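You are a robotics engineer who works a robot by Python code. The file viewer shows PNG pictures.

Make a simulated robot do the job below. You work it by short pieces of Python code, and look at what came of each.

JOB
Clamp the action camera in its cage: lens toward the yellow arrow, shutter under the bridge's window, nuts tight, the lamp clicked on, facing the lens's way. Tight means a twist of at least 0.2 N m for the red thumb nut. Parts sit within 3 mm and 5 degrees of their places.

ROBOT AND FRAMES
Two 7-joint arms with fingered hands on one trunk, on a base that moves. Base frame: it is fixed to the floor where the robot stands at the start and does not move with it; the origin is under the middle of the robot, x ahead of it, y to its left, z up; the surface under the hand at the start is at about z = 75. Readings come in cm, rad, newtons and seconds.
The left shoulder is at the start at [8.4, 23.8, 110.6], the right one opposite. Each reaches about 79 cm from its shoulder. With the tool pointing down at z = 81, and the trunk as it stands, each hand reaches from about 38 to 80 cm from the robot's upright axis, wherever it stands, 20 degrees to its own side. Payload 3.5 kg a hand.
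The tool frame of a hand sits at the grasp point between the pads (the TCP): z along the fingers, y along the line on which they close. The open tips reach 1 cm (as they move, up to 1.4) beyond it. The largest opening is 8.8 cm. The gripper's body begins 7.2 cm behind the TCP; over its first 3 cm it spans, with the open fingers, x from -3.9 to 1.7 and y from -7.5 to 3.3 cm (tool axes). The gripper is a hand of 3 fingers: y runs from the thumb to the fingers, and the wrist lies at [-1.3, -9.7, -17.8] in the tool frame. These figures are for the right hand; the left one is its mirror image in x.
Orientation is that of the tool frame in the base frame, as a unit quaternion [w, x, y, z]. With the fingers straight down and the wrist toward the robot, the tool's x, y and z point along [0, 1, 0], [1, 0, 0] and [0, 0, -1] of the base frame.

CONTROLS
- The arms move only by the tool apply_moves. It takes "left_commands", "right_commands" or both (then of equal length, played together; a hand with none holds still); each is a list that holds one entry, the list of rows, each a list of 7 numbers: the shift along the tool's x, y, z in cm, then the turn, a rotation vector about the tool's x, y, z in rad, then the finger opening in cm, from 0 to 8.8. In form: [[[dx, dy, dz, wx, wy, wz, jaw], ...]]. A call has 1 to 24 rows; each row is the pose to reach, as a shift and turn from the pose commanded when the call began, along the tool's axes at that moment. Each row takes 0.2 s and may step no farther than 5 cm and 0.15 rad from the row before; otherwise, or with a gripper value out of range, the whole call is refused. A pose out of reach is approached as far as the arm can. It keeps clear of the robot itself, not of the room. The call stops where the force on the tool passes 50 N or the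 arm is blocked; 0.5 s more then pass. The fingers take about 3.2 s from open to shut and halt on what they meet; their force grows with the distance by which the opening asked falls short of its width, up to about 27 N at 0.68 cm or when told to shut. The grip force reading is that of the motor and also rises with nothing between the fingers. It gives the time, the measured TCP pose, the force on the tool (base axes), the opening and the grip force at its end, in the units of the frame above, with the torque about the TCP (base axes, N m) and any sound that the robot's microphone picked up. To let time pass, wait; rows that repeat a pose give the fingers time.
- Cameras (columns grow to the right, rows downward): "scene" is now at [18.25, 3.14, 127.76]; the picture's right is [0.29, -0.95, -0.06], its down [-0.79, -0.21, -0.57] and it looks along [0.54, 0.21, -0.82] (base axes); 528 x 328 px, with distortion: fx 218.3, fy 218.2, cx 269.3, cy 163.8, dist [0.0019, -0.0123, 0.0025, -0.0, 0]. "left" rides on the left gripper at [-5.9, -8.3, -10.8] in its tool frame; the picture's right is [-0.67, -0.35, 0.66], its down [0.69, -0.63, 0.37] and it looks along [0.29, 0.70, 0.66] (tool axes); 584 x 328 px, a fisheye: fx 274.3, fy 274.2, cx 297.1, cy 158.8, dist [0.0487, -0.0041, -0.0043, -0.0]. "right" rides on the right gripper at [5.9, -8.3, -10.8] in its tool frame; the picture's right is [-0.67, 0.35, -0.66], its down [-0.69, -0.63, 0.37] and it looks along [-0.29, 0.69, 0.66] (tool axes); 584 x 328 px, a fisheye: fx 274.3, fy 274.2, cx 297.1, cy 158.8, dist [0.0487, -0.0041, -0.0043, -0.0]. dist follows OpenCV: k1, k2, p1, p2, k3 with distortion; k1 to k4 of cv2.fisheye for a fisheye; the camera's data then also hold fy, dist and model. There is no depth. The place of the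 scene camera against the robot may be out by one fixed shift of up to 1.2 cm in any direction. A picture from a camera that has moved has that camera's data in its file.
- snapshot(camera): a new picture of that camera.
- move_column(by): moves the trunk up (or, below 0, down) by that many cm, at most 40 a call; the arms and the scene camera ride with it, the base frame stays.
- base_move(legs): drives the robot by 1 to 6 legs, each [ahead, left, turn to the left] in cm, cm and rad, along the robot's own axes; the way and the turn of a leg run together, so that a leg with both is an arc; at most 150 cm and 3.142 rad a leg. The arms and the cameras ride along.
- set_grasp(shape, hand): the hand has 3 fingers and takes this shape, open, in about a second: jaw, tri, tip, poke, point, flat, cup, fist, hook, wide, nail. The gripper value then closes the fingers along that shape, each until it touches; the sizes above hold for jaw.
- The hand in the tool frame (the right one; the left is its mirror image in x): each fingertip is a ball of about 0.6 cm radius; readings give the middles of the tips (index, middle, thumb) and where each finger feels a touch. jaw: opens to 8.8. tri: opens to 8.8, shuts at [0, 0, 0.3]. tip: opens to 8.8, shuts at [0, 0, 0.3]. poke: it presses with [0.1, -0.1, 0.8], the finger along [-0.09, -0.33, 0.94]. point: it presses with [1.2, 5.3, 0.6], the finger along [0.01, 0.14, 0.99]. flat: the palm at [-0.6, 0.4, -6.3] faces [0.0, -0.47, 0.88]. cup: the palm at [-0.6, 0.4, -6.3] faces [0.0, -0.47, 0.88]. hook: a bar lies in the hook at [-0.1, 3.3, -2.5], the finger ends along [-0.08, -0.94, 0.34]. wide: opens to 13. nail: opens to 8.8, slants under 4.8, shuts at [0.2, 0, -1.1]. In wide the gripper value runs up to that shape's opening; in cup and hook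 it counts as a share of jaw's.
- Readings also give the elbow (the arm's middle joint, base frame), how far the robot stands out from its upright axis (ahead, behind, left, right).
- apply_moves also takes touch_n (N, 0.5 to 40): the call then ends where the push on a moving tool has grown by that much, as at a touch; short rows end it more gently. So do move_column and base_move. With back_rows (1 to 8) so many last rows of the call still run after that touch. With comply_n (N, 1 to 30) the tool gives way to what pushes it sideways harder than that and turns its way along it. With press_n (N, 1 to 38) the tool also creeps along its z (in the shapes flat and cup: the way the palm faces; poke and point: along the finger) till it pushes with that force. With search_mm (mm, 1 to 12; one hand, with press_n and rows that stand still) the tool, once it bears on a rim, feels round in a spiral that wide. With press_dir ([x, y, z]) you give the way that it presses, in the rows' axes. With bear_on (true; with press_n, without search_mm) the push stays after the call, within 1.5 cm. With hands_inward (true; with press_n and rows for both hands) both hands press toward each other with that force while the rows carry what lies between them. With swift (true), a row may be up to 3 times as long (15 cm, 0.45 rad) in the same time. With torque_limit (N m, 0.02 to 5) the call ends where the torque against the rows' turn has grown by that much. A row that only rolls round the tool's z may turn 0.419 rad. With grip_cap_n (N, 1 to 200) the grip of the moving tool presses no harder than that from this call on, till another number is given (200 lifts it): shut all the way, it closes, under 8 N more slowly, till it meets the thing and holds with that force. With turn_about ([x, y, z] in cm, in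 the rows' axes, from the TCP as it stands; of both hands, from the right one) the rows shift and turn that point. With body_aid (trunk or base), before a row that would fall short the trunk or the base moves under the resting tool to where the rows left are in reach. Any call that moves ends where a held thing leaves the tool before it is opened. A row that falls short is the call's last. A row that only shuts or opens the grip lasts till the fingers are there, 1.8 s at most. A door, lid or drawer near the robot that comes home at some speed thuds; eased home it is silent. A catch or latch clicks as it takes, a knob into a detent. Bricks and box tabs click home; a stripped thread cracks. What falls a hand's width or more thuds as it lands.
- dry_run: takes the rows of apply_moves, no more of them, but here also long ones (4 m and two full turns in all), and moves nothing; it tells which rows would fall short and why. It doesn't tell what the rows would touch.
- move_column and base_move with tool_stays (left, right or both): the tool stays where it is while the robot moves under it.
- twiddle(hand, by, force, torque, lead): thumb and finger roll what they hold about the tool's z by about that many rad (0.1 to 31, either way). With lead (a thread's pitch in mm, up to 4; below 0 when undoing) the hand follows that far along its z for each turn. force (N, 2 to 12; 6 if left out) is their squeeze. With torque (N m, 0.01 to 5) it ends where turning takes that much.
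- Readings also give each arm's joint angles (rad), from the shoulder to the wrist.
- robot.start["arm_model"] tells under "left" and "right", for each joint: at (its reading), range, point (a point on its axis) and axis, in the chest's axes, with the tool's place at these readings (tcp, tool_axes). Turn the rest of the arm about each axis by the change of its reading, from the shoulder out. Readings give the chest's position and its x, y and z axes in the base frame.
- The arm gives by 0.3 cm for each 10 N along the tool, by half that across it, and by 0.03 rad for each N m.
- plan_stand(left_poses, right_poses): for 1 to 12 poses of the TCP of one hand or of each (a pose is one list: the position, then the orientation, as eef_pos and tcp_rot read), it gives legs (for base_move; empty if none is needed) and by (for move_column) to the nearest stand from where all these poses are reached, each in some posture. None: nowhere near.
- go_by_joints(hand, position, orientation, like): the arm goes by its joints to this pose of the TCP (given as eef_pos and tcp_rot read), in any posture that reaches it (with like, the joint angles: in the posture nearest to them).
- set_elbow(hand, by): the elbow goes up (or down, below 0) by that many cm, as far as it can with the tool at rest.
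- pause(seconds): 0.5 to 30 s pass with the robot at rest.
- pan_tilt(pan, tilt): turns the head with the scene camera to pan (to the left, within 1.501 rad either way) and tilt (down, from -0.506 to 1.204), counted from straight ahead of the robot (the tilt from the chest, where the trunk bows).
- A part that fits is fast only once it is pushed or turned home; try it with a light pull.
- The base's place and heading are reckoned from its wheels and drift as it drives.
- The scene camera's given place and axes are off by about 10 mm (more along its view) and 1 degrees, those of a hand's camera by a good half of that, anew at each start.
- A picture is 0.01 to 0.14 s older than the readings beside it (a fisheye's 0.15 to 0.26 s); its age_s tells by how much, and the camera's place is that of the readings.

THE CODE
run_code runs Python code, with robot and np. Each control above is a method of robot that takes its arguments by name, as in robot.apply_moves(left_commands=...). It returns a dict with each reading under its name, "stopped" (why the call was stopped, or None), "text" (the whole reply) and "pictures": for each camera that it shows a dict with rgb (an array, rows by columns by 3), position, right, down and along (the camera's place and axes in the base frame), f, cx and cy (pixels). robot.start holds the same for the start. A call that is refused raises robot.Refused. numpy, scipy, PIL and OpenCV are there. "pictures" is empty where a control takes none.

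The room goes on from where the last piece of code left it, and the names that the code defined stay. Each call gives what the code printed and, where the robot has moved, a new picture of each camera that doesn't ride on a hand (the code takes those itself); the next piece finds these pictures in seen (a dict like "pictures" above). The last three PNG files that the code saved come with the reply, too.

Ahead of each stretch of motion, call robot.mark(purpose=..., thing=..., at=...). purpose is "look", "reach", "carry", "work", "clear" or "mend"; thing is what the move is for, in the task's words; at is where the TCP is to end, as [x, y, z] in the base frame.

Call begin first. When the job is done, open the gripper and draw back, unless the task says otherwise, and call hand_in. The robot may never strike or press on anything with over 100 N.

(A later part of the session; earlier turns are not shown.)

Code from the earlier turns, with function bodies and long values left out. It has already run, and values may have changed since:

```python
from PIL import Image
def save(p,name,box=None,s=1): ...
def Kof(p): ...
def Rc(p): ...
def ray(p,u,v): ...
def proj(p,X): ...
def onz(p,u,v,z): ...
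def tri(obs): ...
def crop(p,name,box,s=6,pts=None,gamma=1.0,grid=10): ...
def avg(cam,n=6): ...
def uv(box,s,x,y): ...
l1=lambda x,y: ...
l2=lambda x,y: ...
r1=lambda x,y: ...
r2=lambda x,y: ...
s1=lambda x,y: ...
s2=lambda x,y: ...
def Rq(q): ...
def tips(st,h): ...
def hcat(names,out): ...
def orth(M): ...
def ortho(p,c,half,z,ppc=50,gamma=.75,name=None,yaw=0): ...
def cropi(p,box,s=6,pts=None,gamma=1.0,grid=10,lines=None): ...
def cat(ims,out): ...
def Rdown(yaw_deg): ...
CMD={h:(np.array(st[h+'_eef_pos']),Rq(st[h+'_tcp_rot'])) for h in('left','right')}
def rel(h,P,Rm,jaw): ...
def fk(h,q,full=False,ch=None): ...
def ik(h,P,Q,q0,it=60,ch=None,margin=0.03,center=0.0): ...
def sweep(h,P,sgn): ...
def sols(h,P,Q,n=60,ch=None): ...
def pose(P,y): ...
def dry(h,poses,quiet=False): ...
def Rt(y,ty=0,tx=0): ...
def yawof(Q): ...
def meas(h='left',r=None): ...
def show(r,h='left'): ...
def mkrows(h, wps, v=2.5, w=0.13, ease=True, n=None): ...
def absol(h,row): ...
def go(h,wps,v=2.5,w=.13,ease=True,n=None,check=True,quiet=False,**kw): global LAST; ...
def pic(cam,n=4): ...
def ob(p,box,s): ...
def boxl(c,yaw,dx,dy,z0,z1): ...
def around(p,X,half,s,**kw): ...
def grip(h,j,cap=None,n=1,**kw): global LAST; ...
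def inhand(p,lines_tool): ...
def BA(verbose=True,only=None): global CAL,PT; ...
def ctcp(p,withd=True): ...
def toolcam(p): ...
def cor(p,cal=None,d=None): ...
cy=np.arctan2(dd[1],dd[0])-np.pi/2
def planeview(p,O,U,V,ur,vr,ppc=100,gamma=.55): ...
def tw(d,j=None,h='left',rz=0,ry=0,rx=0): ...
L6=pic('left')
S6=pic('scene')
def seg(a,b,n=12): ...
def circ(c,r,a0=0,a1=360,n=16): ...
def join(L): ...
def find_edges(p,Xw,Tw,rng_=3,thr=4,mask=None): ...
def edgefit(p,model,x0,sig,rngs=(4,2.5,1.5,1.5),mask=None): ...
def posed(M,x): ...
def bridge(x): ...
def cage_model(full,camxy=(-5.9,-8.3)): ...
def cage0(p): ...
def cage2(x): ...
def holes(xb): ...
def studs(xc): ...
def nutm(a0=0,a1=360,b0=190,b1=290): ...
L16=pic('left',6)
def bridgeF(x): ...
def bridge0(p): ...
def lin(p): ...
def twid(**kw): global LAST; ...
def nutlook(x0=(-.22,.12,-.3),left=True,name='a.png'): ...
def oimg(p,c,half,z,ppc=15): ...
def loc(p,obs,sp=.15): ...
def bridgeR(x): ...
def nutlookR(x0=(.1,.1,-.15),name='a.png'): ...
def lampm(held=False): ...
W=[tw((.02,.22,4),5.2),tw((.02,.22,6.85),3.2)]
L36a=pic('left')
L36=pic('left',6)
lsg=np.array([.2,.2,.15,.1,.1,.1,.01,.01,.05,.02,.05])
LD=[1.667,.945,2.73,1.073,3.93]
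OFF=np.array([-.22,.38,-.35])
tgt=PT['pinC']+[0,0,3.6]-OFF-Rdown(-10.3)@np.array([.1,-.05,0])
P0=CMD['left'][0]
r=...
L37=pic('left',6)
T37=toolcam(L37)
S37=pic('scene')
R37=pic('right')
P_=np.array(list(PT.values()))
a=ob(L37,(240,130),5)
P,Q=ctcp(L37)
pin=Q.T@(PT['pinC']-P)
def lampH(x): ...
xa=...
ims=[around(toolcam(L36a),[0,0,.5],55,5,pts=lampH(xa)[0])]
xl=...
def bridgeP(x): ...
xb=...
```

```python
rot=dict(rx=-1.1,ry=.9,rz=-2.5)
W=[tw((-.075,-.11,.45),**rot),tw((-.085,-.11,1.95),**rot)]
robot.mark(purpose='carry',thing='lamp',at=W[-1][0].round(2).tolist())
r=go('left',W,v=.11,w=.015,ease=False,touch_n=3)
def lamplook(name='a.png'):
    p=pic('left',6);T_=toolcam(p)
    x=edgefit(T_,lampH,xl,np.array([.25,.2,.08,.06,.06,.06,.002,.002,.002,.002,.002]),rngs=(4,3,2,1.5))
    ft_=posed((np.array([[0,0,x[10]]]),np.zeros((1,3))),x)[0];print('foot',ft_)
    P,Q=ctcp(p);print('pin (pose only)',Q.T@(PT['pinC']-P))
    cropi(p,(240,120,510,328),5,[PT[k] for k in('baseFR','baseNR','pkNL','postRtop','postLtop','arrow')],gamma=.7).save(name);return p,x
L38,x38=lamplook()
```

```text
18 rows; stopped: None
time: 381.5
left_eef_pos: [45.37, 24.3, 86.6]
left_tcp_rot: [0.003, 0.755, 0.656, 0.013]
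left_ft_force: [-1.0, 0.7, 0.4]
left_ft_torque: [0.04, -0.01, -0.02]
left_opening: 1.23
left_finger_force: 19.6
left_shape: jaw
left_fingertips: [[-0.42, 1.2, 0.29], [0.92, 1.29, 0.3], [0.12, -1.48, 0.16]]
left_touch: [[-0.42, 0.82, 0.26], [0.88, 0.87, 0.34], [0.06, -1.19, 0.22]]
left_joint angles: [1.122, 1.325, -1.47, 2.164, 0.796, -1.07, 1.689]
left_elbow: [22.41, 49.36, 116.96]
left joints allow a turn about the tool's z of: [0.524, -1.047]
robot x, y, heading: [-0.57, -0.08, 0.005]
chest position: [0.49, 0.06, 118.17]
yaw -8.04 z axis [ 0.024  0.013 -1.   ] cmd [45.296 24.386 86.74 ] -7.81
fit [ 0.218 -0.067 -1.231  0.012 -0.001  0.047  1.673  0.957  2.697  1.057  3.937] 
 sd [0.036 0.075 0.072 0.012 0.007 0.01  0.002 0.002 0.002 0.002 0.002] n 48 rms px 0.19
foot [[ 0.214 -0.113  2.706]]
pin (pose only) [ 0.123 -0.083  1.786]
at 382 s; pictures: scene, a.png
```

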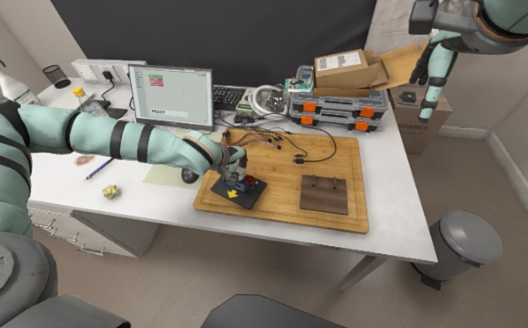

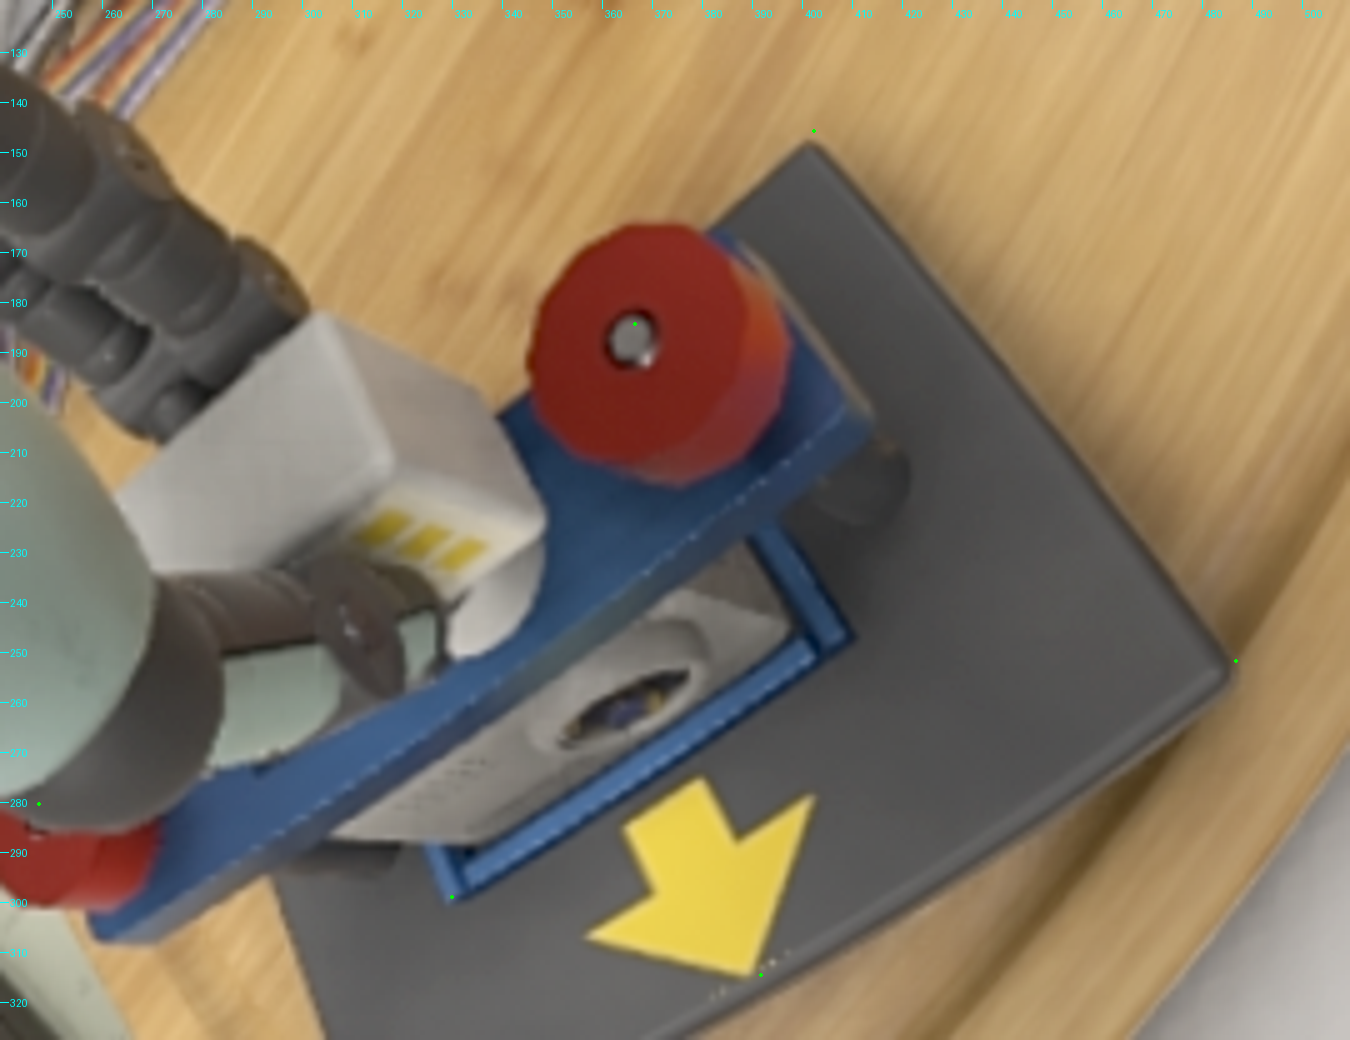

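```python
P0,Q0=CMD['left']
robot.mark(purpose='work',thing='lamp',at=(P0-[0,0,.9]).round(2).tolist())
r=go('left',[(P0-[0,0,.9],Q0,0)],v=.07,ease=False,touch_n=15)
print([k for k in r.keys()])
L39,x39=lamplook()
```

```text
13 rows; stopped: stopped in row 13 (left hand): the force on the tool changed by as much as was asked; the commanded pose now lies on the row's line, as far along as the tool got
time: 384.8
left_eef_pos: [45.27, 24.41, 86.46]
left_tcp_rot: [0.004, 0.755, 0.655, 0.015]
left_ft_force: [-0.8, 2.1, 3.4]
left_ft_torque: [0.04, 0.05, 0.02]
left_opening: 1.23
left_finger_force: 19.9
left_shape: jaw
left_fingertips: [[-0.42, 1.2, 0.29], [0.99, 1.27, 0.39], [0.12, -1.48, 0.16]]
left_touch: [[-0.44, 0.72, 0.33], [0.9, 0.93, 0.35], [0.03, -1.13, 0.22]]
left_joint angles: [1.114, 1.323, -1.466, 2.162, 0.787, -1.072, 1.693]
left_elbow: [22.32, 49.44, 116.67]
left joints allow a turn about the tool's z of: [0.524, -1.047]
robot x, y, heading: [-0.57, -0.08, 0.005]
chest position: [0.31, 0.12, 118.02]
heard: snap
stopped in row 13 (left hand): the force on the tool changed by as much as was asked; the commanded pose now lies on the row's line, as far along as the tool got
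yaw -8.13 z axis [ 0.028  0.014 -1.   ] cmd [45.27 24.41 86.46] -8.13
['stopped', 'text', 'time', 'left_eef_pos', 'left_tcp_rot', 'left_ft_force', 'left_ft_torque', 'left_opening', 'left_finger_force', 'left_shape', 'left_fingertips', 'left_touch', 'left_joint angles', 'left_elbow', 'right_eef_pos', 'right_tcp_rot', 'right_ft_force', 'right_ft_torque', 'right_opening', 'right_finger_force', 'right_shape', 'right_fingertips', 'right_joint angles', 'right_elbow', "left joints allow a turn about the tool's z of", 'trunk travel left (down, up)', 'robot x, y, heading', 'stands out', 'chest position', 'chest axes', 'head pan, tilt', 'heard', 'stopped in row 13 (left hand)', 'pictures']
fit [ 0.265 -0.031 -1.239  0.025 -0.023  0.021  1.673  0.957  2.697  1.057  3.937] 
 sd [0.036 0.075 0.071 0.013 0.007 0.011 0.002 0.002 0.002 0.002 0.002] n 48 rms px 0.16
foot [[ 0.177 -0.131  2.695]]
pin (pose only) [ 0.126 -0.051  1.78 ]
at 385 s; pictures: scene, a.png
```

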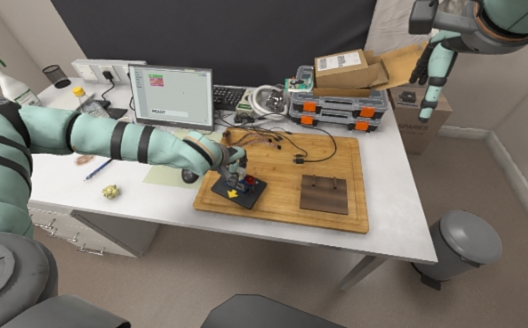

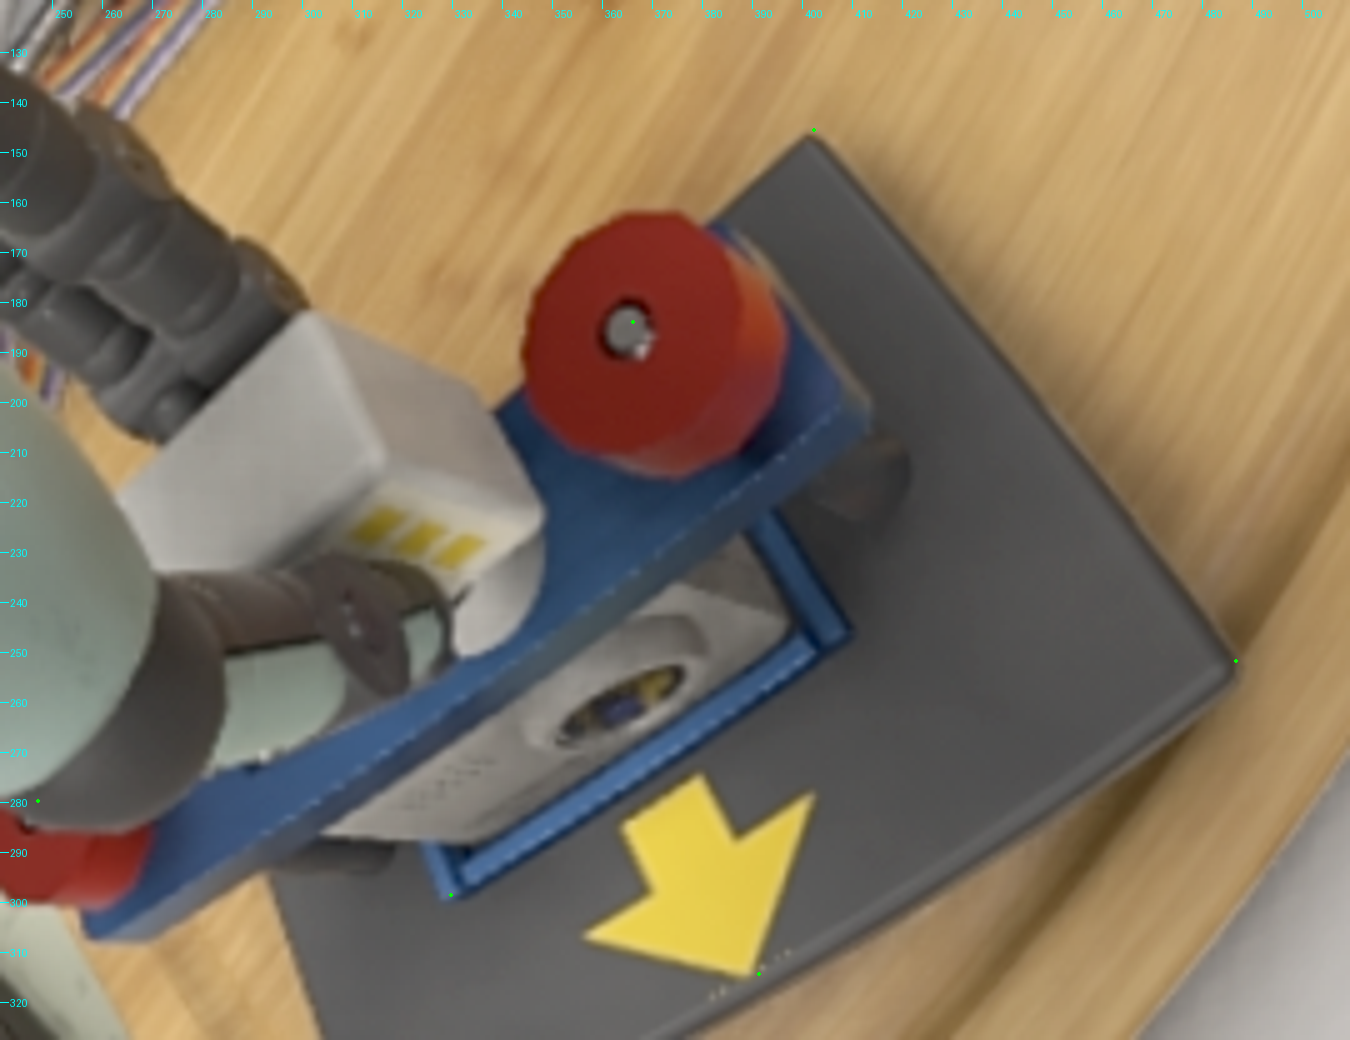

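```python
P0,Q0=CMD['left']
robot.mark(purpose='work',thing='lamp',at=(P0+[0,0,.3]).round(2).tolist())
r=go('left',[(P0+[0,0,.3],Q0,0)],v=.05,ease=False,touch_n=6)
L40,x40=lamplook()
```

```text
6 rows; stopped: None
time: 386.2
left_eef_pos: [45.37, 24.46, 86.38]
left_tcp_rot: [0.003, 0.755, 0.655, 0.015]
left_ft_force: [0.0, 2.0, -2.9]
left_ft_torque: [0.01, 0.03, -0.01]
left_opening: 1.22
left_finger_force: 19.9
left_shape: jaw
left_fingertips: [[-0.39, 1.18, 0.32], [0.91, 1.31, 0.36], [0.12, -1.48, 0.16]]
left_touch: [[-0.42, 0.84, 0.27], [0.92, 0.95, 0.26], [0.16, -1.17, 0.17]]
left_joint angles: [1.115, 1.326, -1.464, 2.168, 0.789, -1.072, 1.691]
left_elbow: [22.03, 49.09, 116.89]
left joints allow a turn about the tool's z of: [0.524, -1.047]
robot x, y, heading: [-0.57, -0.08, 0.005]
chest position: [0.5, 0.16, 118.09]
yaw -8.13 z axis [ 0.027  0.015 -1.   ] cmd [45.27 24.41 86.76] -8.13
fit [ 0.23  -0.043 -1.239  0.021 -0.016  0.028  1.673  0.957  2.697  1.057  3.937] 
 sd [0.036 0.076 0.072 0.013 0.007 0.01  0.002 0.002 0.002 0.002 0.002] n 48 rms px 0.18
foot [[ 0.167 -0.127  2.696]]
pin (pose only) [ 0.139 -0.114  1.723]
at 386 s; pictures: scene, a.png
```

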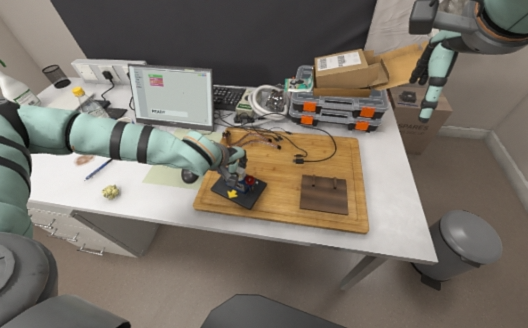

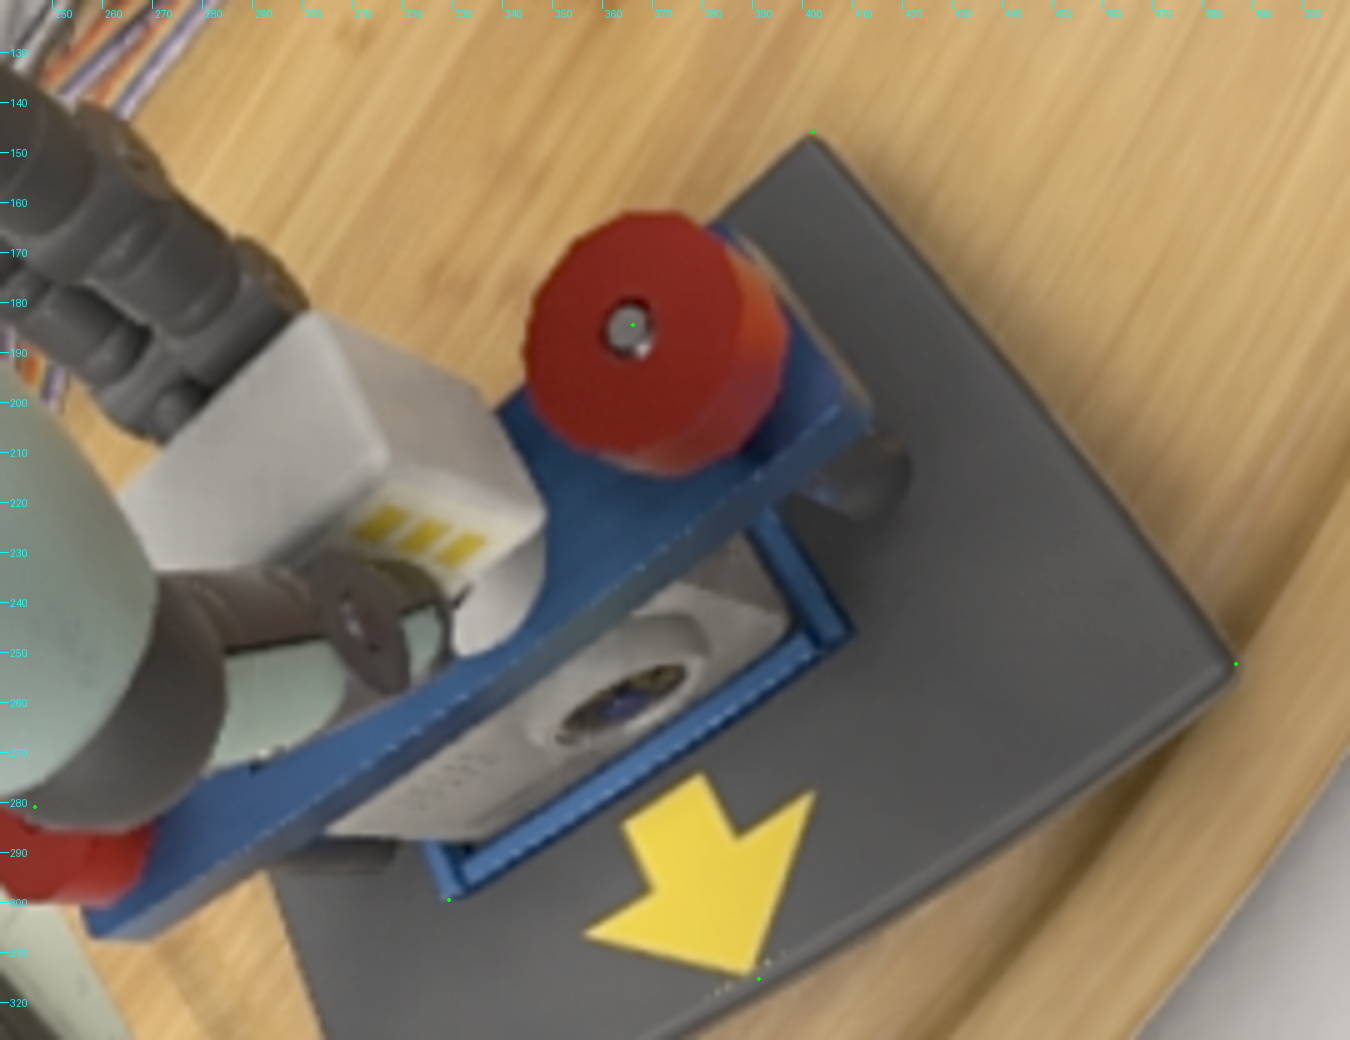

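```python
P0,Q0=CMD['left']
robot.mark(purpose='clear',thing='lamp',at=[45,26,98])
r=go('left',[(P0-[0,0,.15],Q0,5)],ease=False,n=1,quiet=True)
if r['left_opening']<2.8:
    r=robot.apply_moves(left_commands=[[[0,0,0,0,0,0,5.]]]);LAST=r
print(r['left_opening'],r.get('heard'))
r=go('left',[(P0+[0,0,3],Q0,7),((45,26,98),-8,8.8)],v=1.6)
L41=pic('left',6);T41=toolcam(L41);S41=pic('scene',6)
around(L41,[45.5,26.3,83],90,6,gamma=.7,pts=[PT[k] for k in('baseFR','baseNR','pkNL','postRtop','postLtop','arrow')]).save('a.png')
around(S41,[45.5,26.3,83],36,12,gamma=.7).save('b.png')
cat([Image.fromarray(S6['rgb']).resize((792,492)),Image.fromarray(S41['rgb']).resize((792,492))],'c.png')
```

```text
4.89 None
9 rows; stopped: None
time: 389.7
left_eef_pos: [45.06, 25.87, 97.87]
left_tcp_rot: [0.0, 0.755, 0.655, 0.001]
left_ft_force: [0.2, 0.1, 0.0]
left_ft_torque: [0.01, -0.03, 0.0]
left_opening: 8.53
left_finger_force: 0.1
left_shape: jaw
left_fingertips: [[-0.5, 4.7, 0.24], [0.98, 4.92, 0.38], [0.01, -4.95, 0.12]]
left_joint angles: [1.34, 1.546, -1.377, 2.285, 1.243, -1.11, 1.48]
left_elbow: [19.22, 50.75, 123.93]
left joints allow a turn about the tool's z of: [2.269, -1.047]
robot x, y, heading: [-0.57, -0.08, 0.005]
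chest position: [0.36, 0.1, 118.0]
yaw -8.11 z axis [ 0.002  0.001 -1.   ] cmd [45. 26. 98.] -8.00
box (312, 157, 492, 337) 6
box (200, 141, 272, 213) 12
at 390 s; pictures: scene, a.png, b.png, c.png
```

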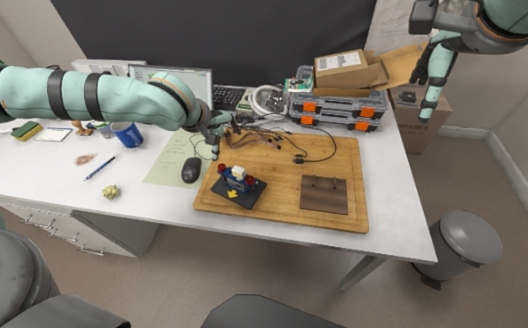

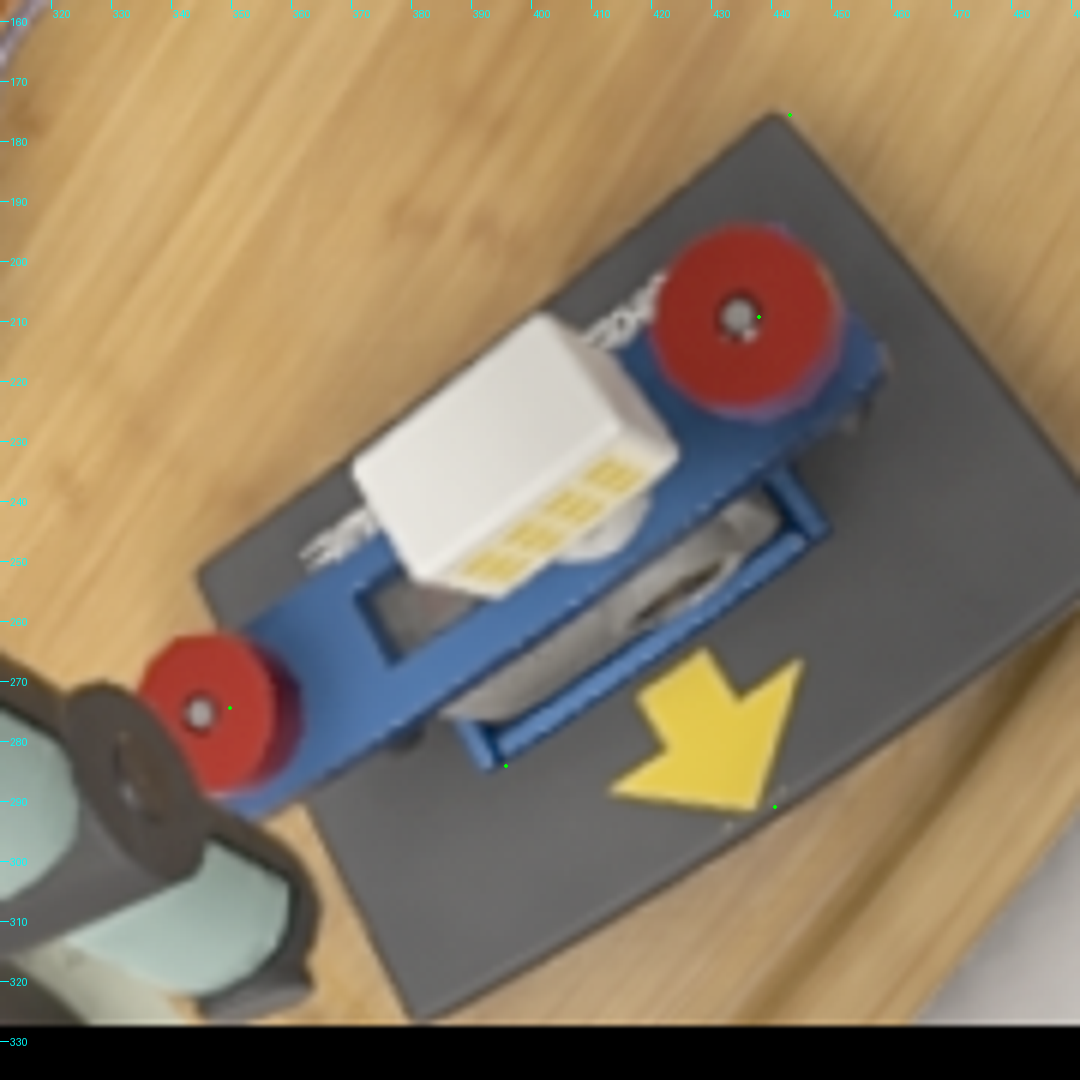

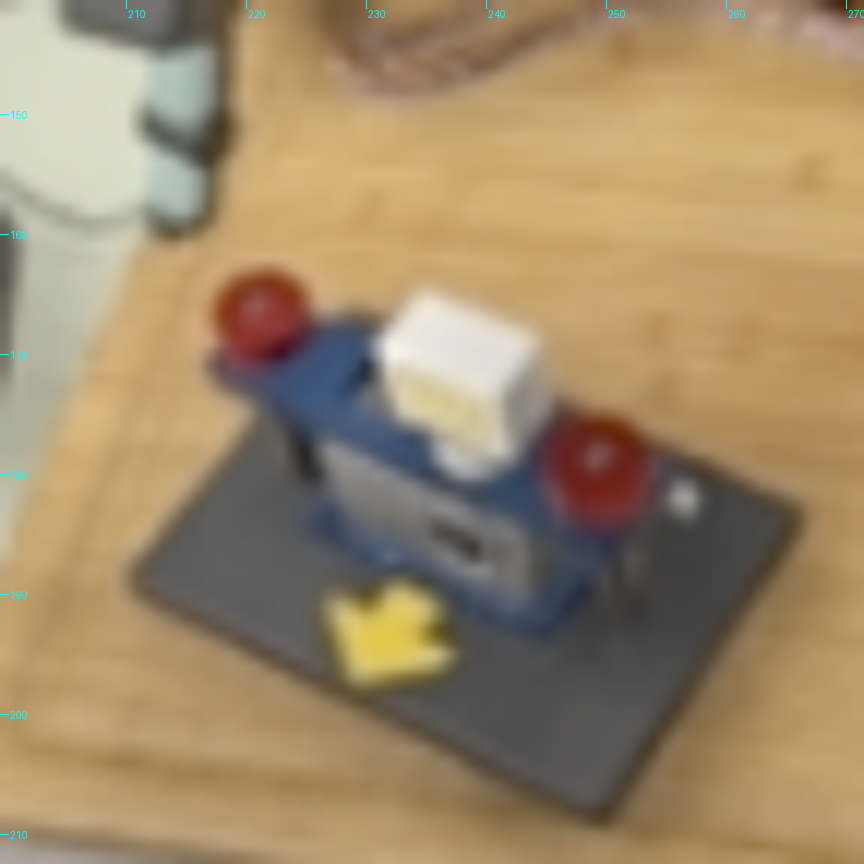

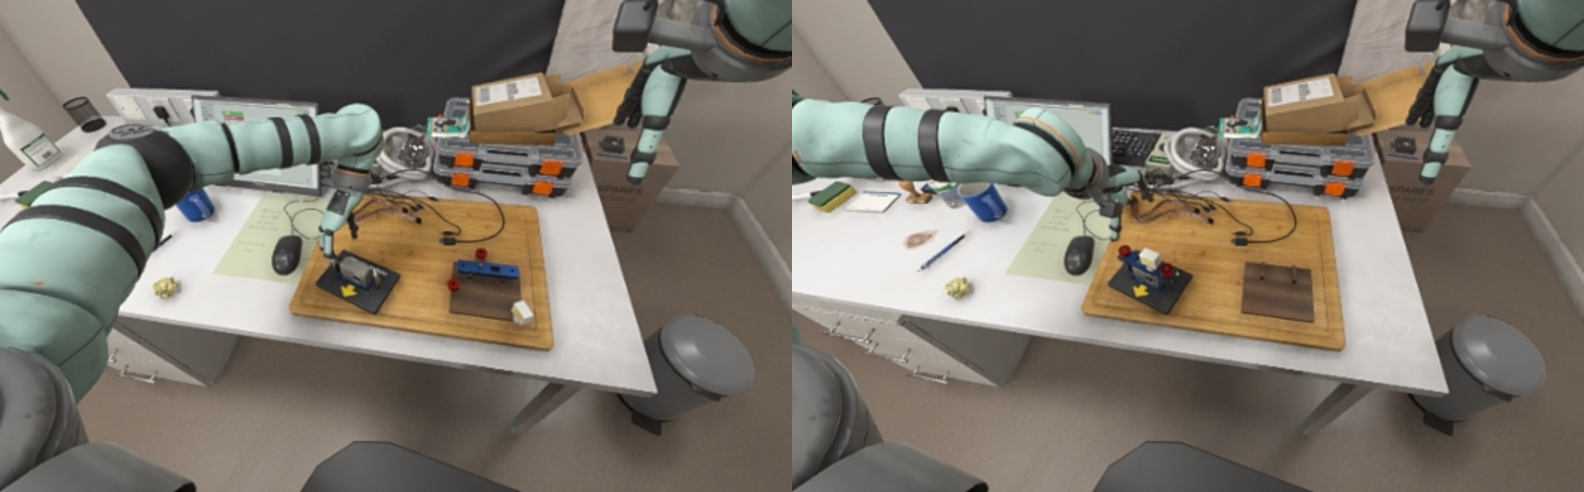

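```python
a=ob(L41,(312,157),6)
loc(L41,dict(baseFR=a(776,107),baseFL=a(194,571),baseNL=a(418,1025),pkNL=a(484,772),postRtop=a(738,316),postLtop=a(200,713),arrow=a(757,811)),.25)
x0=bridge0(L41);P,Q=ctcp(L41);l0=Q.T@(PT['pinC']+[0,0,3.03]-P)
xl=edgefit(T41,lampm(),[*l0,0,0,.04,*LD],np.array([.3,.3,.2,.03,.03,.1,.005,.005,.02,.01,.02]),rngs=(3,2,1.5))
ax=Q.T@(PT['postLtop']-PT['postRtop'])
print('lamp top offset',xl[:3]-l0,'yaw vs cage deg',np.degrees(xl[5]-np.arctan2(ax[1],ax[0])))
# camera: shutter against the window's centre, and its bottom edge against the pocket
shp,res=tri([(cor(L6),*uv((295,130),5,371,500)),(cor(L16),*uv((250,40),5,643,715))])
wc=np.mean([PT[k] for k in('W1','W2','W3','W4')],0);print('shutter - window',shp-wc,res)
cg=(PT['postRbot']+PT['postLbot'])/2
cat([ortho(L6,cg,5,82.9,ppc=55,yaw=cy),ortho(L41,cg,7,87.75,ppc=40,yaw=cy)],'a.png')
```

```text
d [-0.036 -0.163 -0.528 -0.     0.001  0.   ] res [-0.2  0.6 -0.   0.5 -0.4 -0.6  0.3 -0.3  0.  -0.1  0.4 -0.3  0.2  0.2]
fit [-1.05   0.448  9.637  0.011 -0.018  0.034  1.667  0.944  2.738  1.071  3.926] 
 sd [0.03  0.043 0.092 0.008 0.009 0.009 0.005 0.005 0.021 0.01  0.02 ] n 60 rms px 0.29
lamp top offset [-0.004  0.005  0.068] yaw vs cage deg -0.4881315106295713
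shutter - window [ 0.076 -0.002 -0.776] [array([ 0.2, -0.3]), array([ 0.1, -0.4])]
at 390 s; pictures: a.png
```

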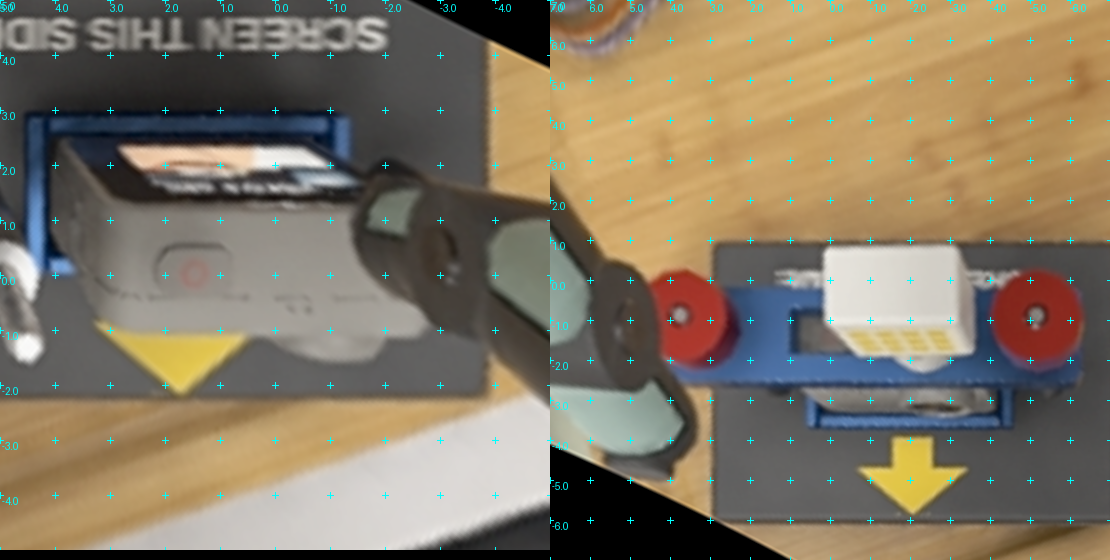

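Request:
hand_in()

```text
Handed in.
```

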